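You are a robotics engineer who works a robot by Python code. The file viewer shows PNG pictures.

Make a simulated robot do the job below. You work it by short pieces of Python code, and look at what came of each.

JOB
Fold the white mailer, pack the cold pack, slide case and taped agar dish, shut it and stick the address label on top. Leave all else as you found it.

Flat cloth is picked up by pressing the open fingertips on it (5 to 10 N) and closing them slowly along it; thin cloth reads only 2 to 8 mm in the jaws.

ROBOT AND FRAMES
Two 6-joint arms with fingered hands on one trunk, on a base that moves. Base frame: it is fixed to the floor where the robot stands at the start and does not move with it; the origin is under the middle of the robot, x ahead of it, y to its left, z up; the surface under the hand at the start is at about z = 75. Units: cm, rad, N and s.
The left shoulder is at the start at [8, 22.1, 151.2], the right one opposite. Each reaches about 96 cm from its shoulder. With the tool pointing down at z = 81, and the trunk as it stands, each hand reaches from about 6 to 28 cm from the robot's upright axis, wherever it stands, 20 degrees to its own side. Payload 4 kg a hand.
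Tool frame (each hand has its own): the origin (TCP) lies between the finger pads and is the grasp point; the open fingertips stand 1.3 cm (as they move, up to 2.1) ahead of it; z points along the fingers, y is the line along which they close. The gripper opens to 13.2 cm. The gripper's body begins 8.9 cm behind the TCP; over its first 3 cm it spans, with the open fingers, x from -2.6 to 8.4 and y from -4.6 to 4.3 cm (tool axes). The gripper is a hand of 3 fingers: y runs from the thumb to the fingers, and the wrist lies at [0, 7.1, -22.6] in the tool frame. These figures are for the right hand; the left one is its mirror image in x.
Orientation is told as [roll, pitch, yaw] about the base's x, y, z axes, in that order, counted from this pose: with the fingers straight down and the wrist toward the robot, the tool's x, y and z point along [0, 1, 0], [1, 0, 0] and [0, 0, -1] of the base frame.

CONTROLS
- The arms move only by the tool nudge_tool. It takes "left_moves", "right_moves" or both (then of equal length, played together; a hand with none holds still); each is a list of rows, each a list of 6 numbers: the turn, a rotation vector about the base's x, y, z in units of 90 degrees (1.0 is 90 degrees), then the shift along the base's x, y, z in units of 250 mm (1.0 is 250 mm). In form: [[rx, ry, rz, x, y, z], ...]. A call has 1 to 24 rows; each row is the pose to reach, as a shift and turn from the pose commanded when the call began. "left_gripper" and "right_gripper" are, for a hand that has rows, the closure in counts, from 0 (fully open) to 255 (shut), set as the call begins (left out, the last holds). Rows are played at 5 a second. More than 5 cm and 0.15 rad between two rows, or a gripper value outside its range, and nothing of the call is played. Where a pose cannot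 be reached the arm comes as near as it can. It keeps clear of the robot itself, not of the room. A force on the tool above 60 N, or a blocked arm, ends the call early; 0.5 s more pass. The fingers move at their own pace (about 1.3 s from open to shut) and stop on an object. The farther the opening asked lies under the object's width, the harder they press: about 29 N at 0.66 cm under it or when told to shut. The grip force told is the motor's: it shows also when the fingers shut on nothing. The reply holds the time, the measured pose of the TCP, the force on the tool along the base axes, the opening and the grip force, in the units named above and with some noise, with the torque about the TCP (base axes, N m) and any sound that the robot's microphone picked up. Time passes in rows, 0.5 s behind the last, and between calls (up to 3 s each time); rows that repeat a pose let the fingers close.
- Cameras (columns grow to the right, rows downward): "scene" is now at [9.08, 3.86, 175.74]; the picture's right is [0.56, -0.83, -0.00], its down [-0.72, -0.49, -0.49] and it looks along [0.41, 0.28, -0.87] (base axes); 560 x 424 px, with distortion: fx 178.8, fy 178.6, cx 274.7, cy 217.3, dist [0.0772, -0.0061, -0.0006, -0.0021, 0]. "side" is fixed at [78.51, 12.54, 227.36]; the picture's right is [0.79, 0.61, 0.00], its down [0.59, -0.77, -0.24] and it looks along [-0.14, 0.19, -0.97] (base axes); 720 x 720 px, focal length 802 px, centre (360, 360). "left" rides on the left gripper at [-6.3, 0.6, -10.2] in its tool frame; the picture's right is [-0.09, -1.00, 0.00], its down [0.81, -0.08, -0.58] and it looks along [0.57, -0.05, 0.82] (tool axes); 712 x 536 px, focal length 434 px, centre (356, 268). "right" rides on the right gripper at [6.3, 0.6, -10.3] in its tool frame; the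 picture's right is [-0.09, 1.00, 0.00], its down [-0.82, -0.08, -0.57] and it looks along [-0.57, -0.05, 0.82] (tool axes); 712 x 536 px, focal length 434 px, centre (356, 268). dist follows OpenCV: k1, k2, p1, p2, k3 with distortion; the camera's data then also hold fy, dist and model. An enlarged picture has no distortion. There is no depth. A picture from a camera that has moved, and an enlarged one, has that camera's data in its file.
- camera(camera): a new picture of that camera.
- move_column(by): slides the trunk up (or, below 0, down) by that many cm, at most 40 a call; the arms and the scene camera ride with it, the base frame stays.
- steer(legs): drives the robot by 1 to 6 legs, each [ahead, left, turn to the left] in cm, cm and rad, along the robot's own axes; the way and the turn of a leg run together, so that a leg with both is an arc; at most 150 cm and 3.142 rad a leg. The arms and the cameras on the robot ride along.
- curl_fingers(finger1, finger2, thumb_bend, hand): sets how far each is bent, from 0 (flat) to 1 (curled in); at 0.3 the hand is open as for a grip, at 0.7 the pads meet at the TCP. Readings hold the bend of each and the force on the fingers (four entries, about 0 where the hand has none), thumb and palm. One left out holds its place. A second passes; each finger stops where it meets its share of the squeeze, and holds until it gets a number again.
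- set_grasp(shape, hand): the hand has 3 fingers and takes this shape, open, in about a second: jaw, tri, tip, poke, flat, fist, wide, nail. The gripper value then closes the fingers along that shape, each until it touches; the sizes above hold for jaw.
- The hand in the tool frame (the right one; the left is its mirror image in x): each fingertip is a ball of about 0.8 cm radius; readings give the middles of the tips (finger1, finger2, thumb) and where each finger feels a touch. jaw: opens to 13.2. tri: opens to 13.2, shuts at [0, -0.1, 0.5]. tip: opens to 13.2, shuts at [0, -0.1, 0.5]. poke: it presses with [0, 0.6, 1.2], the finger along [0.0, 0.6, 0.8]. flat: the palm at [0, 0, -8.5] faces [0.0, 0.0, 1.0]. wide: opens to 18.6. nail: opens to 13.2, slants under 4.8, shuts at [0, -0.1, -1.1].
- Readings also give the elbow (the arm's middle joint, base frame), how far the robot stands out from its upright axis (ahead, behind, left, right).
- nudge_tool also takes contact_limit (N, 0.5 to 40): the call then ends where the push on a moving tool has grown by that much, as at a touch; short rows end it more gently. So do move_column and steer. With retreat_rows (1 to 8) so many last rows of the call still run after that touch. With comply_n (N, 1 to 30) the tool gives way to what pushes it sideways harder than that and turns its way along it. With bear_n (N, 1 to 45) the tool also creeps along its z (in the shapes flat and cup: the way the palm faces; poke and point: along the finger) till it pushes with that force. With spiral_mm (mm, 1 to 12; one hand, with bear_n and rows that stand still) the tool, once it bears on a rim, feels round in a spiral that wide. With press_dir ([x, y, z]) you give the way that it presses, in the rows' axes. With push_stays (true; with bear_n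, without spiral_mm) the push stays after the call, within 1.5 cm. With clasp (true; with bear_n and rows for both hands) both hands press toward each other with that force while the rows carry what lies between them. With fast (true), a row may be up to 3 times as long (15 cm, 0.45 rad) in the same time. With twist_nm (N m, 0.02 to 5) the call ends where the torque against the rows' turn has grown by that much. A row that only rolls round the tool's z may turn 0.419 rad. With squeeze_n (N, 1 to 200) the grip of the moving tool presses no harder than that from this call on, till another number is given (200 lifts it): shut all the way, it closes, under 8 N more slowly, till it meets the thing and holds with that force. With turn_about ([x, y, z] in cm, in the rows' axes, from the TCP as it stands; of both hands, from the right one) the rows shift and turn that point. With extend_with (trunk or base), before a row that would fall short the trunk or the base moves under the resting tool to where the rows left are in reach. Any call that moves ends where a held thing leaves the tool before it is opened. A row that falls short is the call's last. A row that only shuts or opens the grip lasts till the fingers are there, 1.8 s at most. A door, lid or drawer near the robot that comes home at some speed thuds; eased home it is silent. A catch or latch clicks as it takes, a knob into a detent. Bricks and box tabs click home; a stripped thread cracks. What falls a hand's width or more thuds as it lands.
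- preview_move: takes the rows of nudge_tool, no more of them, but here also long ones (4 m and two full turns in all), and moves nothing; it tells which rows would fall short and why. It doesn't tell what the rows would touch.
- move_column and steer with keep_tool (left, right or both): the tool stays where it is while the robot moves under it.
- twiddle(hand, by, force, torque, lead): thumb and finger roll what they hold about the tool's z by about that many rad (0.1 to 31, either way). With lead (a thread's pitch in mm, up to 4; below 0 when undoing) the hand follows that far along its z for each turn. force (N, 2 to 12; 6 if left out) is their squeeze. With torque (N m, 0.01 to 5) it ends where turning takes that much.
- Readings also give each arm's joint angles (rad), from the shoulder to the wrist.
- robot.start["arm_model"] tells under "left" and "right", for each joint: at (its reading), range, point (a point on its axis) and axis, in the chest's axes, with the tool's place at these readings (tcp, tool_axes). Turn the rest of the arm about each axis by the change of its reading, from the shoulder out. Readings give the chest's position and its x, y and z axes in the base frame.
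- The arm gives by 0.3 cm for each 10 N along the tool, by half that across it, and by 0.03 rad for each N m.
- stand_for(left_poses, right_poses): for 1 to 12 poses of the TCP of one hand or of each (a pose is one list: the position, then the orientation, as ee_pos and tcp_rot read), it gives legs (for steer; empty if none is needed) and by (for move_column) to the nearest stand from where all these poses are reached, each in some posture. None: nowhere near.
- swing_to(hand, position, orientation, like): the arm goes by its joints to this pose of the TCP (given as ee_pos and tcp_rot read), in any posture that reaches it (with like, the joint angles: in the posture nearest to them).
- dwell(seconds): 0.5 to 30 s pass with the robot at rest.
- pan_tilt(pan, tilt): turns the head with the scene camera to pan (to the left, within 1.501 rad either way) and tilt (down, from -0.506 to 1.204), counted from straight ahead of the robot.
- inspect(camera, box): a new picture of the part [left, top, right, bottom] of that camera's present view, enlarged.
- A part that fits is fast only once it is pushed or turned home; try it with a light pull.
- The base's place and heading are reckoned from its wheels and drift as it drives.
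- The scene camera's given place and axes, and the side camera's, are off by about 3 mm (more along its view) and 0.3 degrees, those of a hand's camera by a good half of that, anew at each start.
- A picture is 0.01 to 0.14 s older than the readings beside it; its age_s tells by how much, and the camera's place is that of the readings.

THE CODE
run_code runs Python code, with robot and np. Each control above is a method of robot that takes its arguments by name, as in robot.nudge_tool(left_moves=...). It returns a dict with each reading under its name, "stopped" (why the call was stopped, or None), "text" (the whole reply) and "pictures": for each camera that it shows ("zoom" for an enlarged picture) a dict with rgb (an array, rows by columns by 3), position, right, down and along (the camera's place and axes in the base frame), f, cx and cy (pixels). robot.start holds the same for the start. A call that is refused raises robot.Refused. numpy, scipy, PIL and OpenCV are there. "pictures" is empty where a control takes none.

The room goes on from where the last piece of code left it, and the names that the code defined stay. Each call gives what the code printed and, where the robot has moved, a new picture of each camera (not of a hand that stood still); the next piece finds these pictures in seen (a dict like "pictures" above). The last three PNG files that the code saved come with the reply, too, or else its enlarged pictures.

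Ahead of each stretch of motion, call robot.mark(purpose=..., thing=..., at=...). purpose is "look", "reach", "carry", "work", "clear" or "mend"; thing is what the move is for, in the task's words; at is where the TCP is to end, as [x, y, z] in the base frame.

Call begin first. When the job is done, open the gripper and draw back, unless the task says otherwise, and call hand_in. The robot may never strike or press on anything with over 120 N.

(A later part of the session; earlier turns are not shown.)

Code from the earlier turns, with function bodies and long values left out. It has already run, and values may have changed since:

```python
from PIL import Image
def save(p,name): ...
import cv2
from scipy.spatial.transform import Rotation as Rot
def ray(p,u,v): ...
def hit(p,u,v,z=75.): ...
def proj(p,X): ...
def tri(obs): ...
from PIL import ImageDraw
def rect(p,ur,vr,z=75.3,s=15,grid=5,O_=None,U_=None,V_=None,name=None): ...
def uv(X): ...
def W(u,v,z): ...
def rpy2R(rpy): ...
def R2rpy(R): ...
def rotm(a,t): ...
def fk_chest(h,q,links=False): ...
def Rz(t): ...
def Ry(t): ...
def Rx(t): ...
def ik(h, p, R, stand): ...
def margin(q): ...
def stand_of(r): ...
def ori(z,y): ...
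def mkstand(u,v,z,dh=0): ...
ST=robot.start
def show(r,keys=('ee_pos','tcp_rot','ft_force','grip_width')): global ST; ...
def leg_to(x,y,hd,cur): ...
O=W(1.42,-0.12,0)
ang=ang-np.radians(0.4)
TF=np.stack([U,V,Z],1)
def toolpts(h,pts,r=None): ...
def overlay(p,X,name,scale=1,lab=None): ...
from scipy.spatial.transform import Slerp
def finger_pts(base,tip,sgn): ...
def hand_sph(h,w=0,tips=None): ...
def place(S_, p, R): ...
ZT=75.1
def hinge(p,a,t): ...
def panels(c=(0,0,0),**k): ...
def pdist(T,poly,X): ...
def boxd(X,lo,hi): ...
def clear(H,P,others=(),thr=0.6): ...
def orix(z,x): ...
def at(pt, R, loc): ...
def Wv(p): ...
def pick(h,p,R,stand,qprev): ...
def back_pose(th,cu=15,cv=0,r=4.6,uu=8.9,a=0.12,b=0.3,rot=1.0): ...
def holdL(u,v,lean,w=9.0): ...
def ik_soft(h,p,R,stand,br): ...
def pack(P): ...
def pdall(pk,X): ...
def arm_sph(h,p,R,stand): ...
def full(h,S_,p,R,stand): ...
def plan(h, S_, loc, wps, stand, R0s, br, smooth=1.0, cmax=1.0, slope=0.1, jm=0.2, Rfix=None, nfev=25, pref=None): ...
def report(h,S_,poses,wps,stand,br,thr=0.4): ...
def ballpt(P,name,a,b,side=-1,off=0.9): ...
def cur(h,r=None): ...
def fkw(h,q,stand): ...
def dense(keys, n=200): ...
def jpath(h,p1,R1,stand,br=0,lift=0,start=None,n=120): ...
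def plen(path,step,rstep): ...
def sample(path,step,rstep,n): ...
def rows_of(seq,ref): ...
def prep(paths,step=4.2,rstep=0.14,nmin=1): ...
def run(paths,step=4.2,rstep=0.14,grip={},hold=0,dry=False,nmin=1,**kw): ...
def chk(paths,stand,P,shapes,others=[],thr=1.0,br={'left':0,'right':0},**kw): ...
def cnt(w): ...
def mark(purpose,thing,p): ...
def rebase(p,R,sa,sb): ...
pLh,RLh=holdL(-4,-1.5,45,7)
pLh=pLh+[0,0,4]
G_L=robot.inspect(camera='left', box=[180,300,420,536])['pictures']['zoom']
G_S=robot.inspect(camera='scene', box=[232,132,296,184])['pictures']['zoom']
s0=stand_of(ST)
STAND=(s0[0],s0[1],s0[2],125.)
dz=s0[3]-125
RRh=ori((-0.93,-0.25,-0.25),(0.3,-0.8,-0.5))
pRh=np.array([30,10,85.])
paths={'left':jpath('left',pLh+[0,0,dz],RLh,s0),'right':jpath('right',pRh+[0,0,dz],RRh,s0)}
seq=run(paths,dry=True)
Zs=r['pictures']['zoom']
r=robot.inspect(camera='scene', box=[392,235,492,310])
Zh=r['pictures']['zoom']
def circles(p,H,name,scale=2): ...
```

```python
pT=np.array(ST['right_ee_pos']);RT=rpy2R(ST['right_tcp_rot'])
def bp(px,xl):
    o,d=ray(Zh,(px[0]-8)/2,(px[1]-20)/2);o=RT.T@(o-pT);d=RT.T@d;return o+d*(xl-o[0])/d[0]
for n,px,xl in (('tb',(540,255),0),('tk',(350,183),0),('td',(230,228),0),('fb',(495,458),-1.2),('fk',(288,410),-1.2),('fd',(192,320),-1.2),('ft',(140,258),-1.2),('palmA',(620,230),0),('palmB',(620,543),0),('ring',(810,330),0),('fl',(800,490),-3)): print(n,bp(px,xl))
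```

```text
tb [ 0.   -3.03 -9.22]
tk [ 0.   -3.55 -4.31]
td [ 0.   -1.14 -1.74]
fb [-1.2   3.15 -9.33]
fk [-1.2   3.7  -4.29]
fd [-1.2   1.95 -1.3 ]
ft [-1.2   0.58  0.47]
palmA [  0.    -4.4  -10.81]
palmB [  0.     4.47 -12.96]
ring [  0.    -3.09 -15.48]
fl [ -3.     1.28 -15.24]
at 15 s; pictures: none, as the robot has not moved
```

```python
def finger_pts(base,tip,sgn):
    base=np.array([base[0],3.1*sgn,-9.3]);tip=np.array(tip,float);d=tip-base;L=np.linalg.norm(d);l1,l2=5.1,5.75
    a=(l1*l1-l2*l2+L*L)/(2*L);hh=np.sqrt(max(l1*l1-a*a,0));n=np.array([0,d[2],-d[1]])/L*sgn
    K=base+d/L*a+n*hh
    return [(base+(K-base)*t,1.0) for t in (0,.25,.5,.75)]+[(K,1.1)]+[(K+(tip-K)*t,r_) for t,r_ in ((.2,.95),(.36,.95),(.52,.92),(.68,.85),(.84,.82),(1,.8))]
def hand_sph(h,w=0,tips=None):
    m=1 if h=='right' else -1
    if tips is None:
        y=w/2+0.85
        tips=[[1.17*m,y,.47],[-1.17*m,y,.47],[0,-y-0.05,.42]] if w>0 else [[1.17*m,.2,.33],[-1.17*m,.2,.33],[0,.14,-.04]]
    S_=[]
    for nm,t,b,sg in (('f1',tips[0],[1.17*m],1),('f2',tips[1],[-1.17*m],1),('th',tips[2],[0],-1)):
        for i,(p,r_) in enumerate(finger_pts(b,t,sg)): S_.append((nm+('tip' if i==10 else ''),p,r_))
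    for y in (-1.8,0,1.8): S_.append(('palm',np.array([0,y,-11.3]),2.8))
    S_.append(('palm',np.array([0,0,-13.3]),3.5)); S_.append(('palm',np.array([-3.3*m,-1,-13.]),1.5))
    S_.append(('flange',np.array([0,2,-16.5]),3.6)); S_.append(('flange',np.array([0,4.3,-19.2]),3.6)); S_.append(('wrist',np.array([0,7.1,-22.6]),5.8))
    S_.append(('cam',np.array([7.0*m,0.65,-11.2]),1.8)); S_.append(('cam',np.array([4.6*m,0.3,-12.2]),1.0))
    return S_
def tipsuv(h): return np.array([uv(x) for x in toolpts(h,ST[h+'_fingertips'])])
print(tipsuv('left'))
def shift(d): return [0,0,0]+[float(x) for x in TF@np.array(d,float)/25]
DOWN=[0,0,-1]
mark('reach','white mailer',(-3.9,-1.8,77.1))
dzz=tipsuv('left')[:,2].min()-0.8-75.3-0.4
r=robot.nudge_tool(left_moves=[shift((0,0,-dzz*t)) for t in (0.45,0.85,1)]);show(r)
mark('work','white mailer',(11.1,-4.3,77.1))
r=robot.nudge_tool(left_moves=[shift((0,0,0))]*6,bear_n=7,press_dir=DOWN,push_stays=True);show(r);print(tipsuv('left'))
```

```text
[[-8.1  -0.85 82.39]
 [-8.28 -2.45 80.74]
 [ 0.52 -1.6  80.65]]
t 15.8 stopped: None | base [53.54, -45.01, 1.01] chest [53.89, -45.13, 125.16]
  left uvz [-3.95 -2.   77.47] z [-0.08  0.71 -0.7 ] y [-0.99 -0.    0.11] F [-0.59  0.68  0.2 ] w 6.92 g 0.0 ff [0.1, 0.1, 0.0, 0.1, 0.0, 0.0]
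  right uvz [29.92  9.85 85.23] z [-0.93 -0.25 -0.25] y [ 0.35 -0.8  -0.5 ] F [ 1.16  0.34 -0.2 ] w 0.01 g 28.5 ff [0.0, 0.0, 0.0, 0.0, 0.0, 0.0]
  >> left joints allow a turn about the tool's z of: [4.712, -1.047]
t 17.2 stopped: None | base [53.54, -45.01, 1.01] chest [53.85, -45.19, 125.16]
  left uvz [-3.87 -1.85 77.19] z [-0.07  0.71 -0.7 ] y [-1.  -0.   0.1] F [-0.79 -0.15  6.3 ] w 6.85 g 0.1 ff [0.1, 0.0, 0.0, 0.0, 6.9, 0.0]
  right uvz [30.03  9.73 85.21] z [-0.93 -0.25 -0.25] y [ 0.35 -0.8  -0.5 ] F [ 0.28 -0.02  0.6 ] w 0.01 g 29.6 ff [0.0, 0.0, 0.0, 0.0, 0.0, 0.1]
  >> left joints allow a turn about the tool's z of: [4.712, -1.047]
[[-8.14 -0.74 78.13]
 [-8.3  -2.32 76.47]
 [ 0.36 -1.55 76.54]]
at 17 s; pictures: scene, left, side
```

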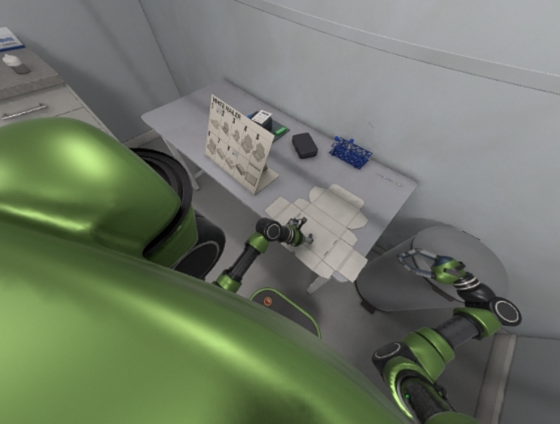

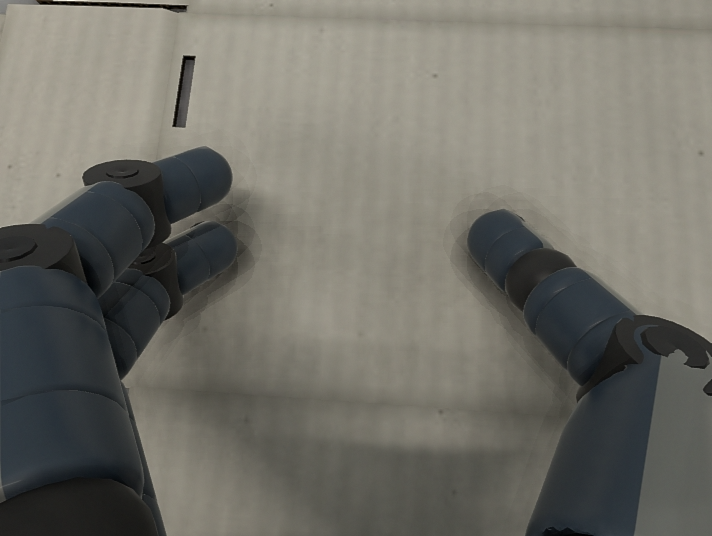

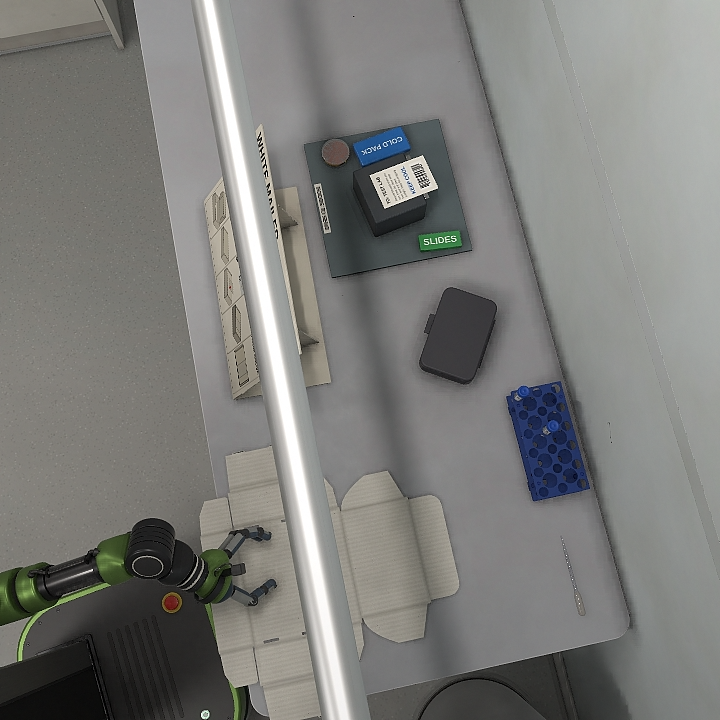

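```python
print(ST['text'])
Lp=seen['left']
for z in (75.0,75.3,75.6):
    a=[uv(hit(Lp,*px,z)) for px in ((190,56),(179,127),(187,8),(435,76),(701,153))]
    print(z,np.array(a)[:,:2].round(2).tolist())
print(uv(Lp['position']))
r=robot.inspect(camera='left', box=[420,170,620,320]);save(r['pictures']['zoom'],'a.png')
r=robot.inspect(camera='scene', box=[275,200,335,250]);save(r['pictures']['zoom'],'b.png')
r=robot.inspect(camera='right', box=[280,40,460,175]);save(r['pictures']['zoom'],'c.png')
```

```text
clock: 17.2
left_ee_pos: [66.37, 0.11, 77.19]
left_tcp_rot: [-0.788, -0.1, 2.434]
left_ft_force: [-0.7, 0.4, 6.3]
left_mean force: [-0.63, 0.02, 5.44]
left_still pressing with: 7
left_moment: [-0.18, -0.22, -0.03]
left_grip_width: 6.85
left_grip_force: 0.1
left_shape: jaw
left_bend: [0.49, 0.49, 0.49]
left_finger forces: [0.1, 0.0, 0.0, 0.0, 6.9, 0.0]
left_fingertips: [[-1.15, 4.34, 0.44], [1.15, 4.34, 0.49], [-0.04, -4.27, 0.36]]
left_touch: [-, -, [0.51, -4.69, 1.35]]
left_joint angles: [-0.044, -0.431, 0.0, 2.234, 0.744, -1.234, 1.089]
left_elbow: [32.65, -36.89, 89.62]
right_ee_pos: [99.62, -13.22, 85.21]
right_tcp_rot: [-1.273, 0.518, -1.866]
right_ft_force: [0.2, -0.2, 0.6]
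right_mean force: [-0.38, -0.03, -0.03]
right_moment: [0.02, 0.03, 0.0]
right_grip_width: 0.01
right_grip_force: 29.6
right_shape: jaw
right_bend: [0.73, 0.73, 0.73]
right_finger forces: [0.0, 0.0, 0.0, 0.0, 0.0, 0.1]
right_fingertips: [[1.14, 0.2, 0.33], [-1.2, 0.19, 0.32], [0.02, 0.14, -0.04]]
right_joint angles: [0.522, 0.218, 0.0, 1.407, 1.698, -1.611, 2.623]
right_elbow: [87.18, -44.68, 89.17]
left joints allow a turn about the tool's z of: [4.712, -1.047]
trunk travel left (down, up): [-50.3, 33.7]
robot x, y, heading: [53.54, -45.01, 1.01]
stands out: [57.9, 29.0, 29.5, 50.7]
chest position: [53.85, -45.19, 125.16]
chest axes: [[0.531, 0.8474, -0.0009], [-0.8474, 0.531, 0.0005], [0.0008, 0.0005, 1.0]]
head pan, tilt: [0.595, 1.054]
75.0 [[-10.29, 5.11], [-10.31, 2.34], [-10.67, 7.06], [-1.51, 4.69], [7.3, 2.25]]
75.3 [[-10.14, 4.89], [-10.15, 2.19], [-10.51, 6.81], [-1.55, 4.48], [7.07, 2.1]]
75.6 [[-9.98, 4.68], [-10.0, 2.04], [-10.35, 6.55], [-1.59, 4.28], [6.84, 1.95]]
[-3.18 -4.74 88.78]
at 17 s; pictures: a.png, b.png, c.png
```

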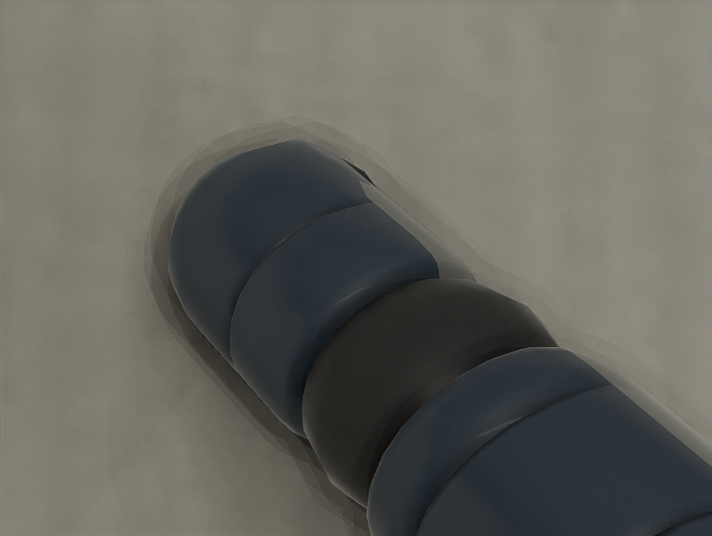

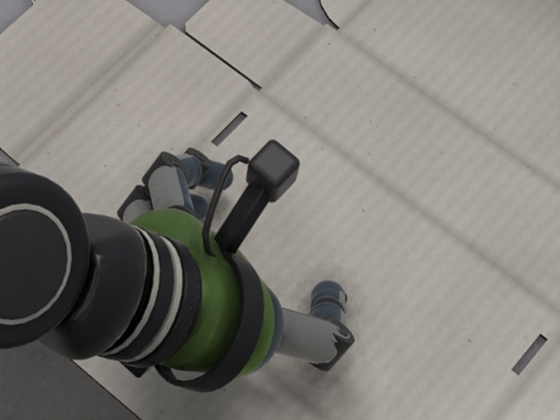

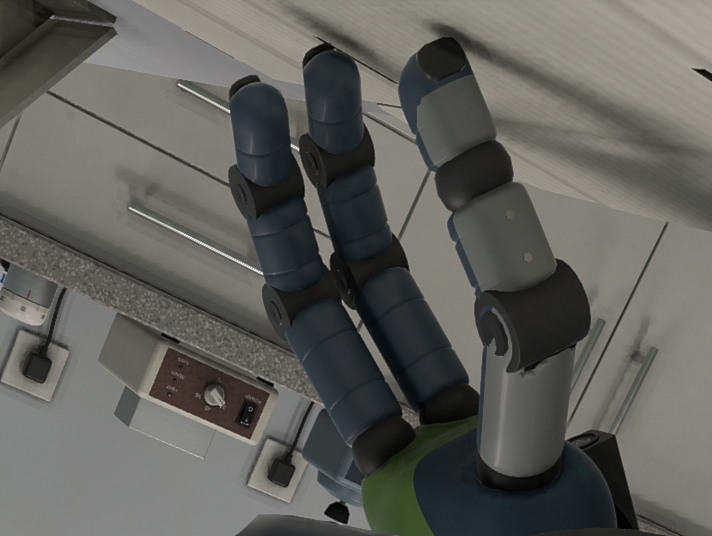

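```python
def row(d,rv=(0,0,0)): return [float(x) for x in TF@np.array(rv,float)/(np.pi/2)]+[float(x) for x in TF@np.array(d,float)/25]
r=robot.nudge_tool(left_moves=[row((0.1,0,0),(0,-0.015,0)),row((0.5,-0.1,0),(0,-0.025,0)),row((1.4,-0.25,0),(0,-0.025,0)),row((2.4,-0.4,0),(0,-0.025,0)),row((3,-0.5,0),(0,-0.025,0))],bear_n=7,press_dir=DOWN,push_stays=True);show(r);print(r['left_touch'])
Lp=robot.camera(camera='left')['pictures']['left']
rect(Lp,(-16,16),(-10,10),s=28,grid=2,z=75.3,name='c.png')
```

```text
t 18.7 stopped: None | base [53.54, -45.0, 1.01] chest [53.84, -45.18, 125.16]
  left uvz [-0.85 -2.34 77.09] z [-0.06  0.71 -0.7 ] y [-1.   -0.    0.08] F [-2.46 -0.67  7.7 ] w 7.03 g 0.1 ff [0.1, 3.8, 0.0, 0.0, 4.4, 0.0]
  right uvz [30.03  9.72 85.21] z [-0.93 -0.25 -0.25] y [ 0.35 -0.8  -0.5 ] F [-0.59 -0.24 -0.2 ] w 0.01 g 29.0 ff [0.0, 0.0, 0.1, 0.0, 0.0, 0.1]
  >> left joints allow a turn about the tool's z of: [4.887, -1.047]
[None, [1.53, 4.55, 1.35], [0.47, -4.87, 1.4]]
at 19 s; pictures: scene, left, side, c.png
```

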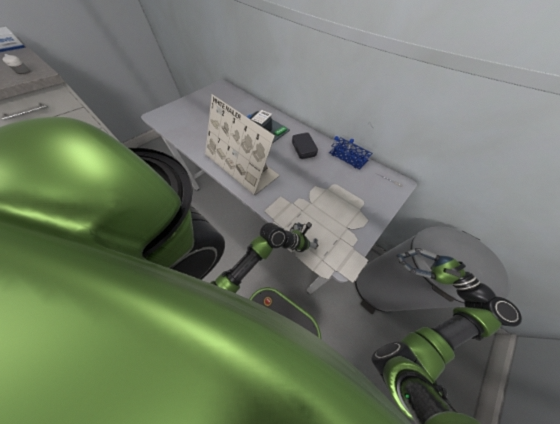

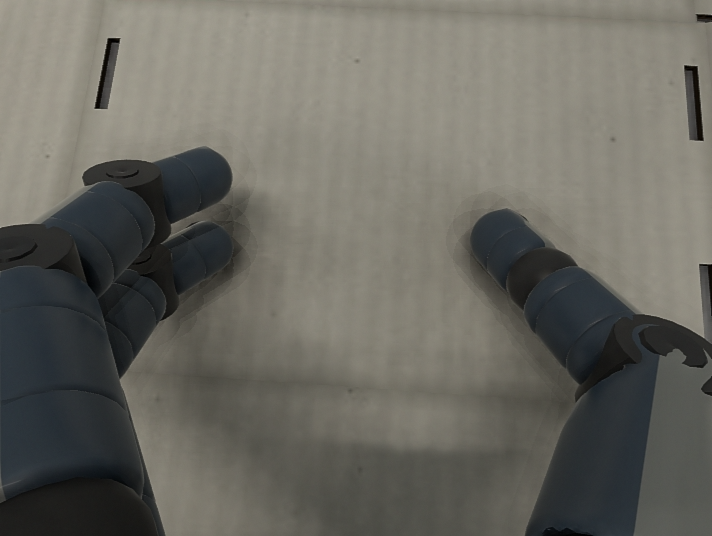

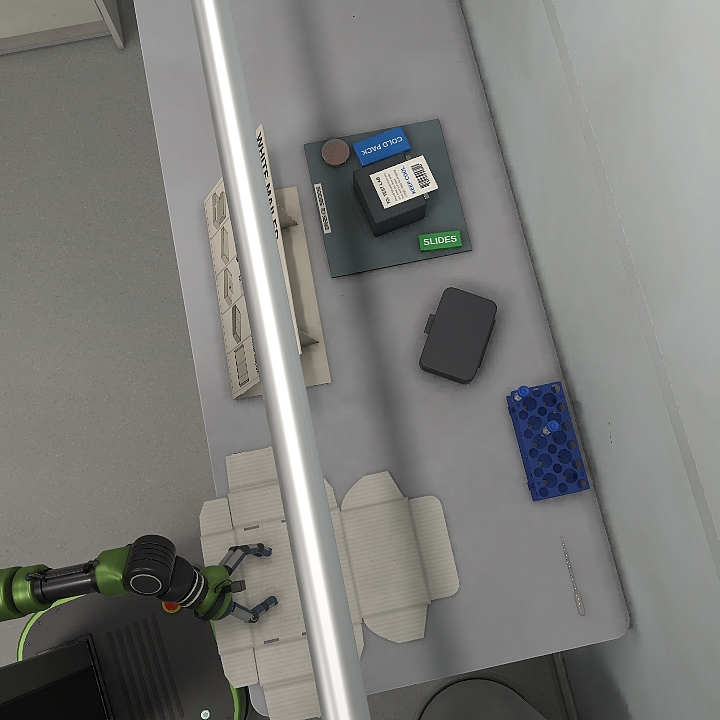

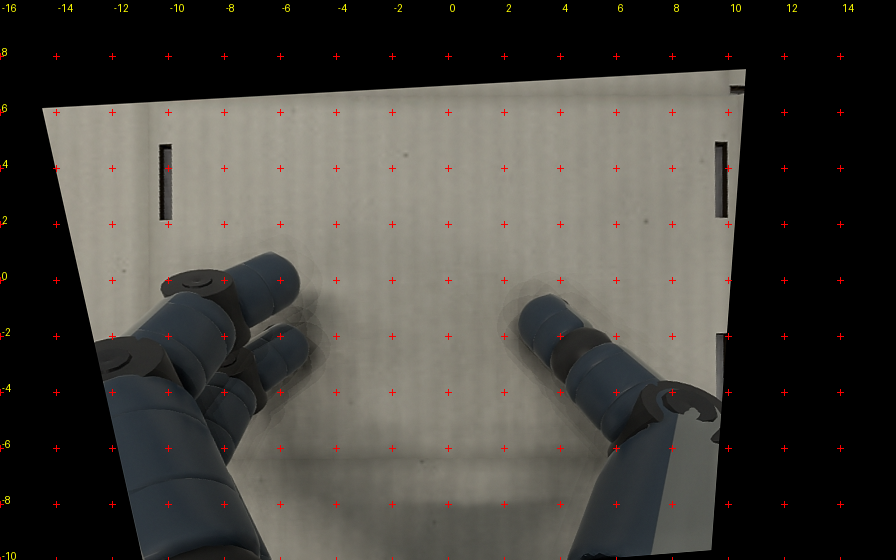

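```python
mark('mend','white mailer',(-1.3,-2.3,77.0))
r=robot.nudge_tool(left_moves=[row((-0.1,0.1,0),(0,-0.008,0)),row((-0.3,0.3,0),(0,-0.017,0))]+[row((-0.5,0.5,0),(0,-0.025,0))]*4,left_gripper=0,bear_n=5,press_dir=DOWN,push_stays=True);show(r);print(r['left_touch'],r['left_fingertips'])
for a,b in zip(r['left_touch'],r['left_fingertips']):
    if a is not None: print(np.array(a)-b,np.linalg.norm(np.array(a)-b))
```

```text
t 20.3 stopped: None | base [53.55, -45.01, 1.01] chest [53.99, -45.17, 125.15]
  left uvz [-1.22 -1.9  76.71] z [-0.04  0.71 -0.7 ] y [-1.   -0.    0.05] F [ 1.31 -0.45  7.6 ] w 13.18 g 0.1 ff [0.0, 3.4, 0.1, 0.1, 4.9, 0.1]
  right uvz [30.14  9.67 85.17] z [-0.93 -0.25 -0.25] y [ 0.35 -0.8  -0.5 ] F [ 0.12  0.63 -0.3 ] w 0.01 g 29.5 ff [0.0, 0.0, 0.0, 0.1, 0.0, 0.1]
  >> left joints allow a turn about the tool's z of: [4.712, -1.047]
[None, [1.63, 8.01, 1.03], [0.55, -8.43, 0.97]] [[-1.19, 7.41, 0.5], [1.18, 7.54, 0.51], [-0.02, -7.71, 0.41]]
[0.45 0.47 0.52] 0.8329465769183518
[ 0.57 -0.72  0.56] 1.075592859775482
at 20 s; pictures: scene, left, side
```

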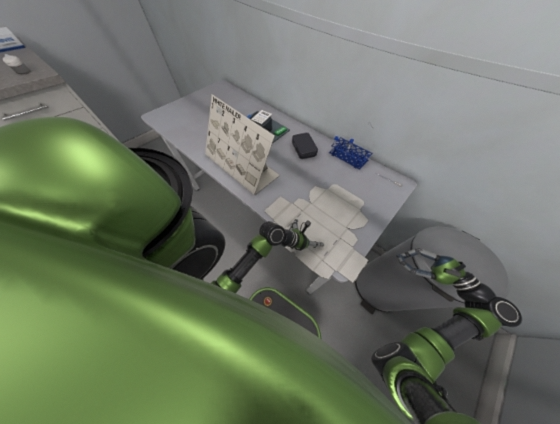

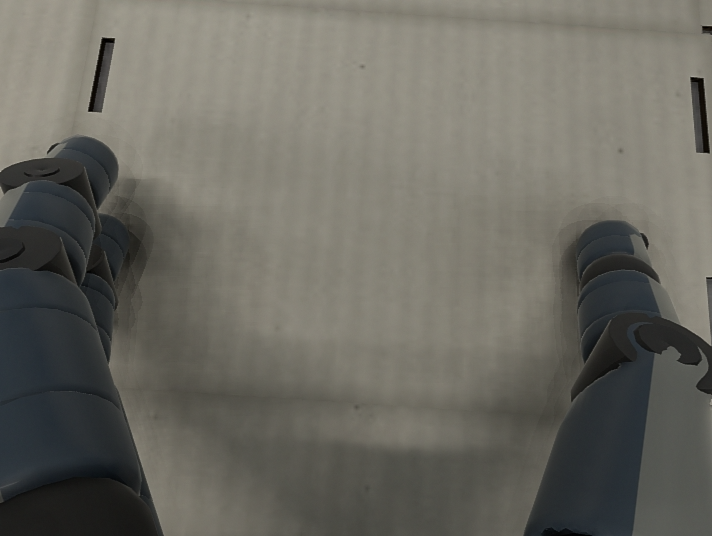

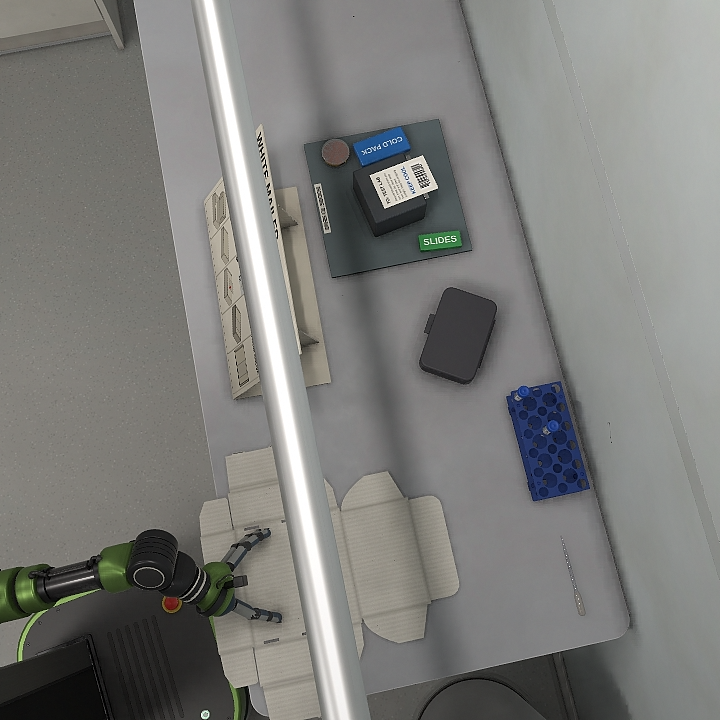

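```python
r=robot.curl_fingers(finger1=0.23,finger2=0.23,thumb_bend=0.23,hand='left');show(r);print(r.get('left_touch'),r['left_fingertips'],tipsuv('left'))
r=robot.nudge_tool(left_moves=[row((0,0,0))]*4,bear_n=6,press_dir=DOWN,push_stays=True);show(r)
def touches(h):
    for a,b in zip(ST.get(h+'_touch',[]),ST[h+'_fingertips']):
        if a is not None: print('   touch',h,np.array(a),'rel',np.array(a)-b,round(np.linalg.norm(np.array(a)-b),2),'at',uv(toolpts(h,[a])[0]))
touches('left')
```

```text
t 21.7 stopped: None | base [53.55, -45.01, 1.01] chest [54.01, -45.16, 125.14]
  left uvz [-1.14 -1.95 76.69] z [-0.04  0.71 -0.71] y [-1.   -0.    0.05] F [ 1.43 -1.67  4.6 ] w 14.53 g 3.0 ff [0.1, 0.4, 0.1, 0.0, 5.0, 0.1]
  right uvz [30.15  9.66 85.18] z [-0.93 -0.25 -0.25] y [ 0.35 -0.8  -0.5 ] F [-0.04  0.36 -0.4 ] w 0.01 g 29.0 ff [0.1, 0.1, 0.0, 0.0, 0.0, 0.0]
[None, None, [0.54, -8.47, 0.81]] [[-1.15, 8.17, 0.16], [1.17, 8.19, 0.17], [0.0, -7.8, 0.18]] [[-9.27 -1.05 77.78]
 [-9.37 -2.68 76.14]
 [ 6.64 -1.79 76.19]]
t 23.2 stopped: None | base [53.55, -45.0, 1.01] chest [53.93, -45.03, 125.17]
  left uvz [-1.31 -1.95 76.36] z [-0.04  0.71 -0.71] y [-1.   -0.    0.06] F [-0.68  0.34  3.8 ] w 15.72 g 2.1 ff [0.0, 3.0, 0.0, 0.1, 1.2, 0.1]
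  right uvz [30.12  9.69 85.17] z [-0.93 -0.25 -0.25] y [ 0.35 -0.8  -0.5 ] F [ 0.04 -0.36  0.7 ] w 0.01 g 29.1 ff [0.0, 0.0, 0.0, 0.1, 0.0, 0.0]
  >> left joints allow a turn about the tool's z of: [4.887, -1.047]
   touch left [1.61 8.17 0.65] rel [0.32 0.01 0.56] 0.65 at [-9.56 -2.65 75.24]
   touch left [ 0.52 -9.13  0.15] rel [ 0.48 -0.1   0.58] 0.76 at [ 7.77 -2.18 75.36]
at 23 s; pictures: scene, left, side
```

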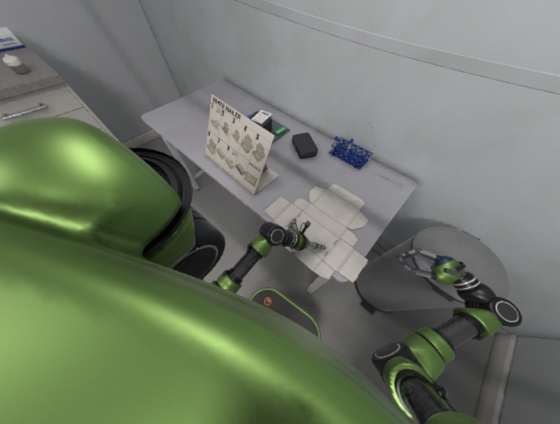

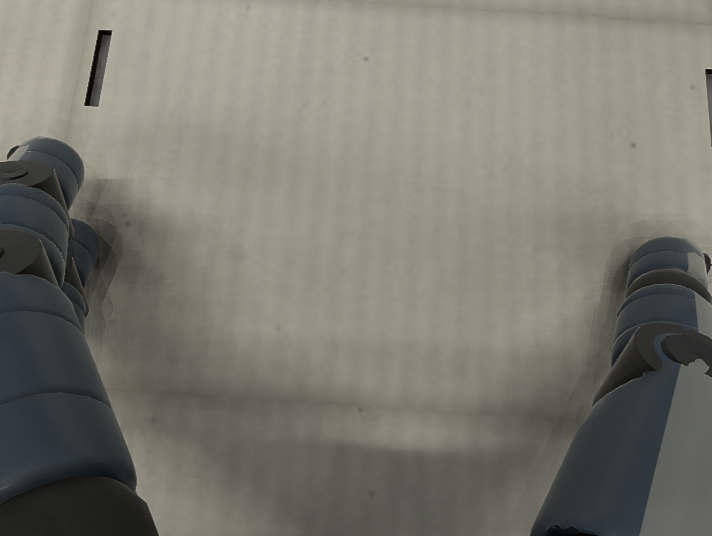

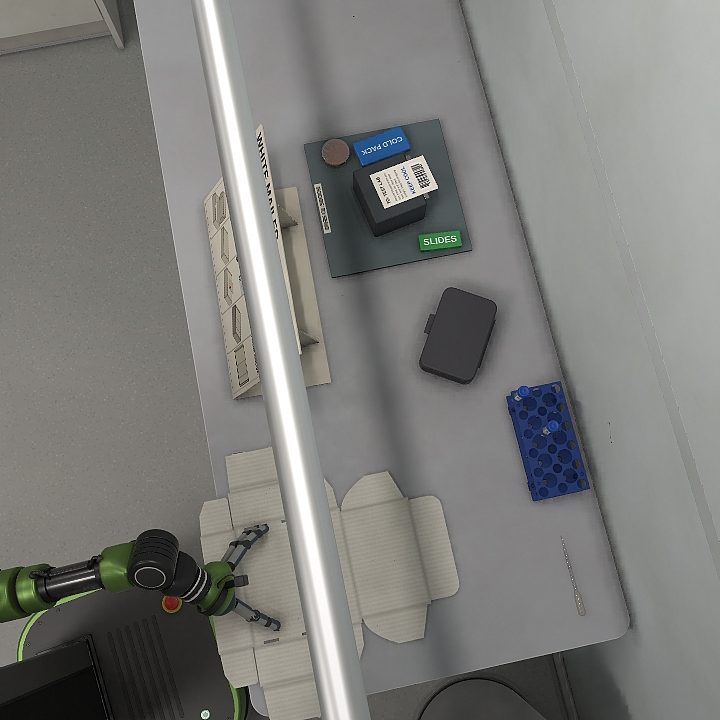

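```python
def slotpos(p):
    g=cv2.cvtColor(np.asarray(p['rgb']).astype(np.uint8),cv2.COLOR_RGB2GRAY)[0:125,0:330].astype(float);ys,xs=np.where(g<0.5*np.median(g));return (xs.mean(),ys.mean()) if len(xs) else (0,0)
s_a=slotpos(seen['left'])
mark('work','white mailer',(13.7,-4.4,76.3))
D=np.array([15,-2.5,0.])
r=robot.nudge_tool(left_moves=[row(D*t,(0,0.008,0)) for t in (0.01,0.05,0.13,0.21,0.27)],bear_n=6,press_dir=DOWN,push_stays=True);show(r);touches('left')
s_b=slotpos(robot.camera(camera='left')['pictures']['left']);print(s_a,s_b)
if abs(s_a[0]-s_b[0])<25:
    r=robot.nudge_tool(left_moves=[row(D*t) for t in (0.05,0.15,0.27,0.39,0.51,0.62,0.69,0.73)],bear_n=6,press_dir=DOWN,push_stays=True);show(r);touches('left')
```

```text
t 24.4 stopped: stopped in row 4 (left hand): the held thing left the tool; the commanded pose is now the measured one | base [53.55, -45.01, 1.01] chest [53.94, -45.05, 125.17]
  left uvz [-0.38 -2.03 76.42] z [-0.05  0.71 -0.71] y [-1.   -0.    0.06] F [ 0.03 -0.5   2.7 ] w 15.87 g 1.7 ff [0.0, 2.3, 0.0, 0.1, 0.4, 0.0]
  right uvz [30.14  9.68 85.17] z [-0.93 -0.25 -0.25] y [ 0.35 -0.8  -0.5 ] F [-0.01 -0.14  0.3 ] w 0.01 g 28.9 ff [0.0, 0.0, 0.0, 0.0, 0.0, 0.0]
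  >> left joints allow a turn about the tool's z of: [4.887, -1.047]
  >> stopped in row 4 (left hand): the held thing left the tool; the commanded pose is now the measured one
   touch left [1.65 8.36 0.55] rel [0.46 0.14 0.38] 0.61 at [-8.82 -2.83 75.39]
   touch left [ 0.64 -9.21  0.07] rel [ 0.68 -0.04  0.53] 0.86 at [ 8.78 -2.42 75.34]
(np.float64(96.62711864406779), np.float64(67.17675544794189)) (np.float64(72.18785151856018), np.float64(59.511811023622045))
t 25.2 stopped: stopped in row 2 (left hand): the held thing left the tool; the commanded pose is now the measured one | base [53.55, -45.01, 1.01] chest [53.95, -45.05, 125.17]
  left uvz [-0.41 -2.12 76.55] z [-0.06  0.71 -0.7 ] y [-1.   -0.    0.08] F [ 1.67 -0.41  2.7 ] w 16.07 g 1.0 ff [0.0, 2.1, 0.0, 0.1, 0.0, 0.1]
  right uvz [30.14  9.69 85.16] z [-0.93 -0.25 -0.25] y [ 0.35 -0.8  -0.5 ] F [0.88 0.36 0.2 ] w 0.01 g 29.5 ff [0.0, 0.1, 0.1, 0.1, 0.0, 0.0]
  >> left joints allow a turn about the tool's z of: [4.887, -0.873]
  >> stopped in row 2 (left hand): the held thing left the tool; the commanded pose is now the measured one
   touch left [1.64 7.87 0.91] rel [0.46 0.32 0.49] 0.74 at [-8.4  -2.67 75.37]
at 25 s; pictures: scene, left, side
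```

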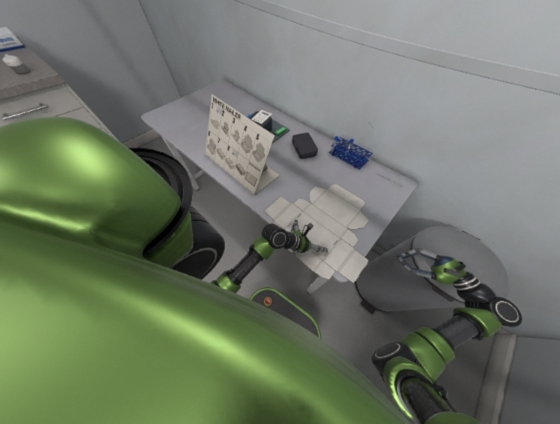

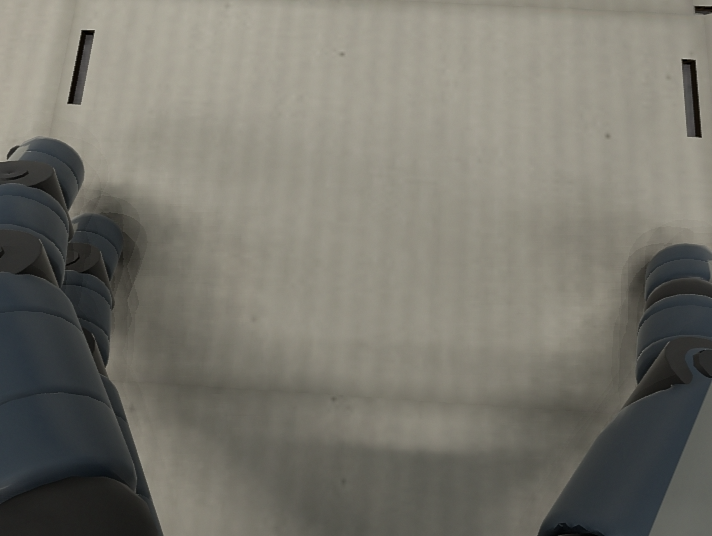

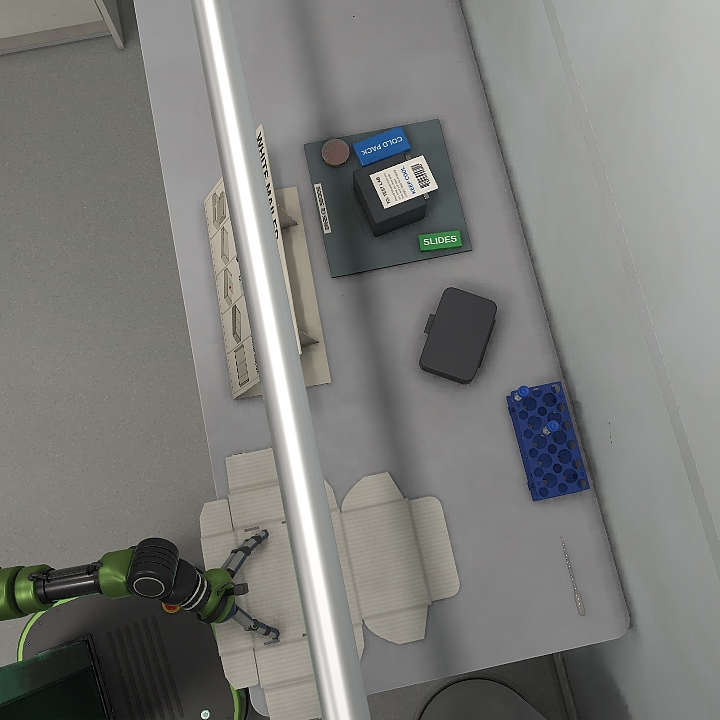

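```python
mark('mend','white mailer',(-1.2,-1.5,76.7))
Rup=ori((0,0.03,-1),(-1,0,-0.006))
paths={'left':dense([cur('left'),(np.array([-0.9,-1.8,77.3]),Slerp([0,1],Rot.from_matrix([cur('left')[1],Rup]))(0.4).as_matrix()),(np.array([-1.2,-1.5,77.1]),Rup)])}
chk(paths,STAND,panels(),{'left':hand_sph('left',13.2)},thr=0.1)
r=run(paths,grip={'left':0})
r=robot.nudge_tool(left_moves=[row((0,0,0))]*5,bear_n=7,press_dir=DOWN,push_stays=True);show(r);touches('left')
La=robot.camera(camera='left')['pictures']['left']
if not r['stopped']:
    mark('work','white mailer',(13.8,-4,76.6))
    r=robot.nudge_tool(left_moves=[row(D*t) for t in (0.01,0.05,0.13,0.21,0.27)],bear_n=7,press_dir=DOWN,push_stays=True);show(r);touches('left')
save(La,'a.png')
```

```text
n 7 margin {'left': 0.08} maxdq {'left': 0.17} {'l:thtip-base': (-0.2, 0), 'l:thtip-table': (0.0, 0)}
t 27.1 stopped: None | base [53.54, -45.01, 1.01] chest [54.13, -44.99, 125.21]
  left uvz [-1.16 -1.37 76.94] z [ 0.01  0.03 -1.  ] y [-1.   -0.01 -0.01] F [-0.61 -0.52  0.3 ] w 13.2 g 0.1 ff [0.1, 0.0, 0.1, 0.0, 0.0, 0.0]
  right uvz [30.13  9.71 85.15] z [-0.93 -0.25 -0.25] y [ 0.35 -0.8  -0.49] F [ 0.53  0.46 -0.5 ] w 0.01 g 28.9 ff [0.0, 0.0, 0.0, 0.1, 0.1, 0.0]
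  >> left joints allow a turn about the tool's z of: [0.175, -1.222]
t 28.3 stopped: None | base [53.55, -45.01, 1.01] chest [54.04, -45.01, 125.15]
  left uvz [-1.28 -1.45 76.51] z [ 0.    0.04 -1.  ] y [-1.   -0.01 -0.  ] F [ 1.25 -1.3   5.7 ] w 13.19 g 0.1 ff [1.0, 4.0, 0.0, 0.1, 1.5, 0.0]
  right uvz [30.14  9.68 85.16] z [-0.93 -0.25 -0.25] y [ 0.35 -0.8  -0.5 ] F [0.83 0.72 0.  ] w 0.01 g 28.6 ff [0.1, 0.0, 0.0, 0.0, 0.0, 0.1]
  >> left joints allow a turn about the tool's z of: [0.175, -1.222]
   touch left [-1.14  7.51  1.25] rel [0.09 0.01 0.73] 0.74 at [-8.8  -0.31 75.29]
   touch left [1.26 7.64 1.06] rel [0.02 0.25 0.56] 0.61 at [-8.91 -2.71 75.39]
   touch left [ 0.03 -7.57  1.23] rel [ 0.02 -0.14  0.78] 0.79 at [ 6.29 -1.39 75.29]
t 30.0 stopped: None | base [53.54, -45.0, 1.01] chest [54.0, -44.99, 125.15]
  left uvz [ 2.54 -2.07 76.54] z [-0.    0.03 -1.  ] y [-1.   -0.01  0.  ] F [-1.91  0.99  7.6 ] w 13.2 g 0.1 ff [2.3, 2.8, 0.0, 0.1, 2.9, 0.1]
  right uvz [30.12  9.67 85.17] z [-0.93 -0.25 -0.25] y [ 0.35 -0.8  -0.5 ] F [-0.57 -0.1   0.7 ] w 0.01 g 29.4 ff [0.0, 0.0, 0.0, 0.0, 0.2, 0.0]
  >> left joints allow a turn about the tool's z of: [0.175, -1.047]
   touch left [-1.1   7.42  1.22] rel [ 0.05 -0.01  0.56] 0.56 at [-4.9  -1.   75.37]
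   touch left [1.18 7.48 1.15] rel [-0.03  0.    0.64] 0.64 at [-4.94 -3.28 75.37]
   touch left [ 0.   -7.54  1.15] rel [-0.05  0.04  0.74] 0.74 at [10.07 -1.97 75.38]
at 30 s; pictures: scene, left, side, a.png
```

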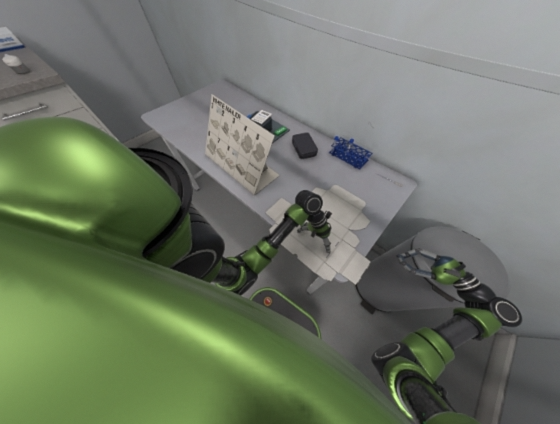

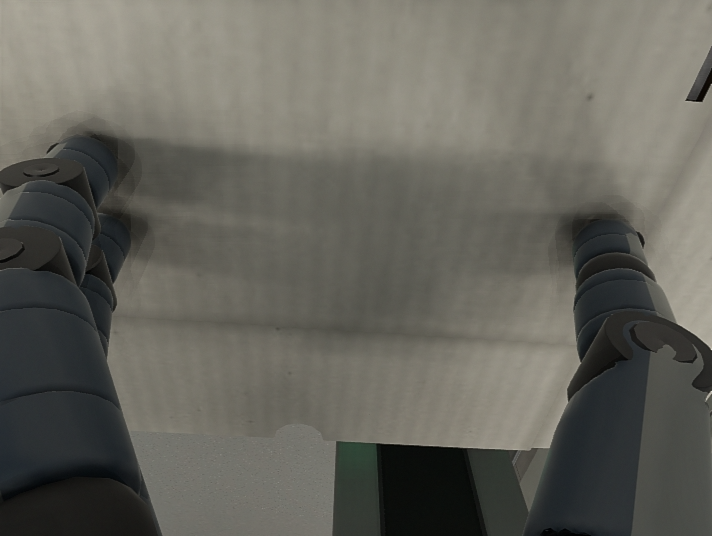

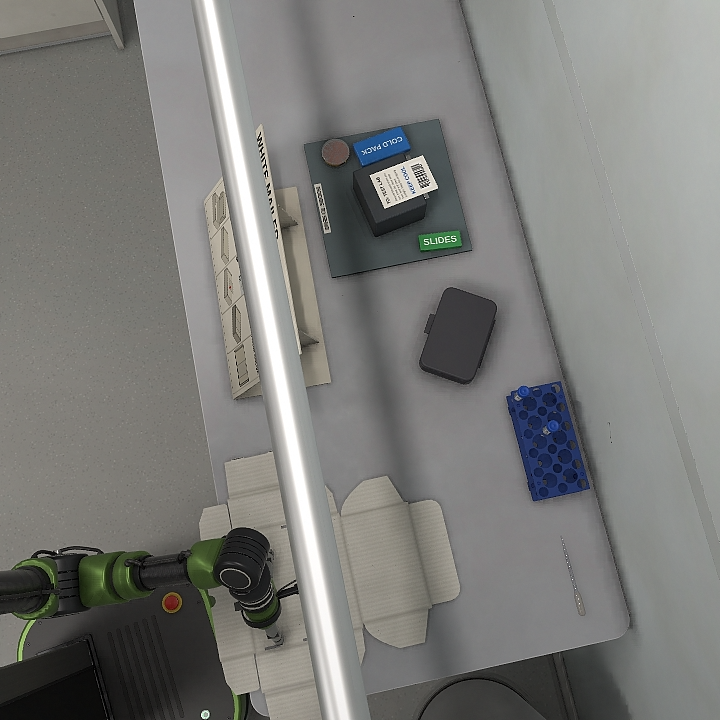

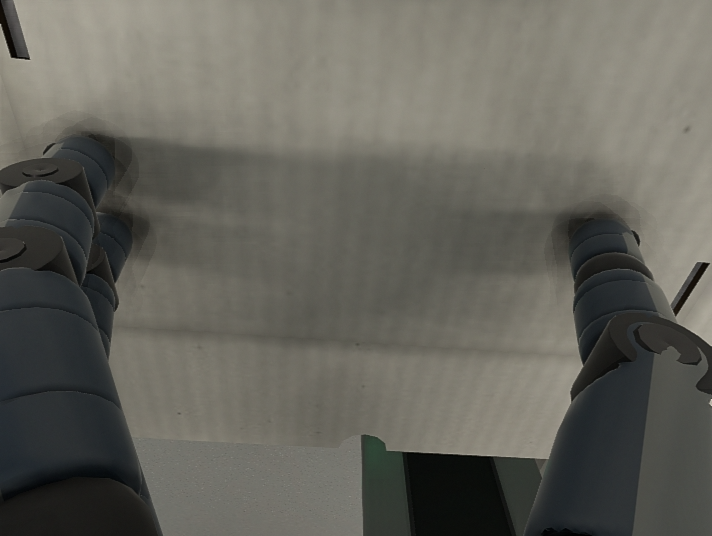

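```python
def fixside(p):
    a0=np.radians(-40.3);O0=np.array([69.5,0,0])+0.1*np.array([-np.sin(a0),np.cos(a0),0]);C=Rz(ang-a0)
    q=dict(p);q['position']=O+C@(np.array(p['position'])-O0)
    for k in ('right','down','along'): q[k]=C@np.array(p[k])
    return q
def zoomat(cam,c,half,aspect=None):
    # enlarged picture around a uvz point, half = half width in cm
    p=robot.camera(camera=cam)['pictures'][cam];pp=fixside(p) if cam=='side' else p
    x,y=proj(pp,Wv(c))[0];dep=(Wv(c)-pp['position'])@pp['along'];hw=half*pp['f']/dep;H,Wd=p['rgb'].shape[:2];hh=hw*H/Wd
    hw=min(hw,Wd/2);hh=min(hh,H/2)
    x=np.clip(x,hw,Wd-hw);y=np.clip(y,hh,H-hh)
    z=robot.inspect(camera=cam,box=[float(x-hw),float(y-hh),float(x+hw),float(y+hh)])['pictures']['zoom']
    return fixside(z) if cam=='side' else z
def wire(p,P,name=None,scale=2,H=[],col=(255,0,0),only=None):
    I=Image.fromarray(np.asarray(p['rgb']).astype(np.uint8)); I=I.resize((int(I.width*scale),int(I.height*scale)),Image.LANCZOS); d=ImageDraw.Draw(I)
    for n,(T,poly) in P.items():
        if only and n not in only: continue
        X=np.array([Wv((T@np.array([a,b,0,1]))[:3]) for a,b in poly])
        if (((X-p['position'])@p['along'])<1).any(): continue
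        q=(proj(p,X)+0.5)*scale
        d.line([tuple(x) for x in q]+[tuple(q[0])],fill=col,width=1)
    if name: I.save(name)
    return I
Zd=zoomat('side',(3,8,75),30);rect(Zd,(-28,32),(-18,36),s=16,grid=2,name='a.png')
Zs=zoomat('scene',(10,3,75),30);rect(Zs,(-28,32),(-18,36),s=16,grid=2,name='b.png')
rect(seen['left'],(-10,16),(-16,8),s=30,grid=2,z=75.3,name='c.png')
```

```text
at 30 s; pictures: a.png, b.png, c.png
```

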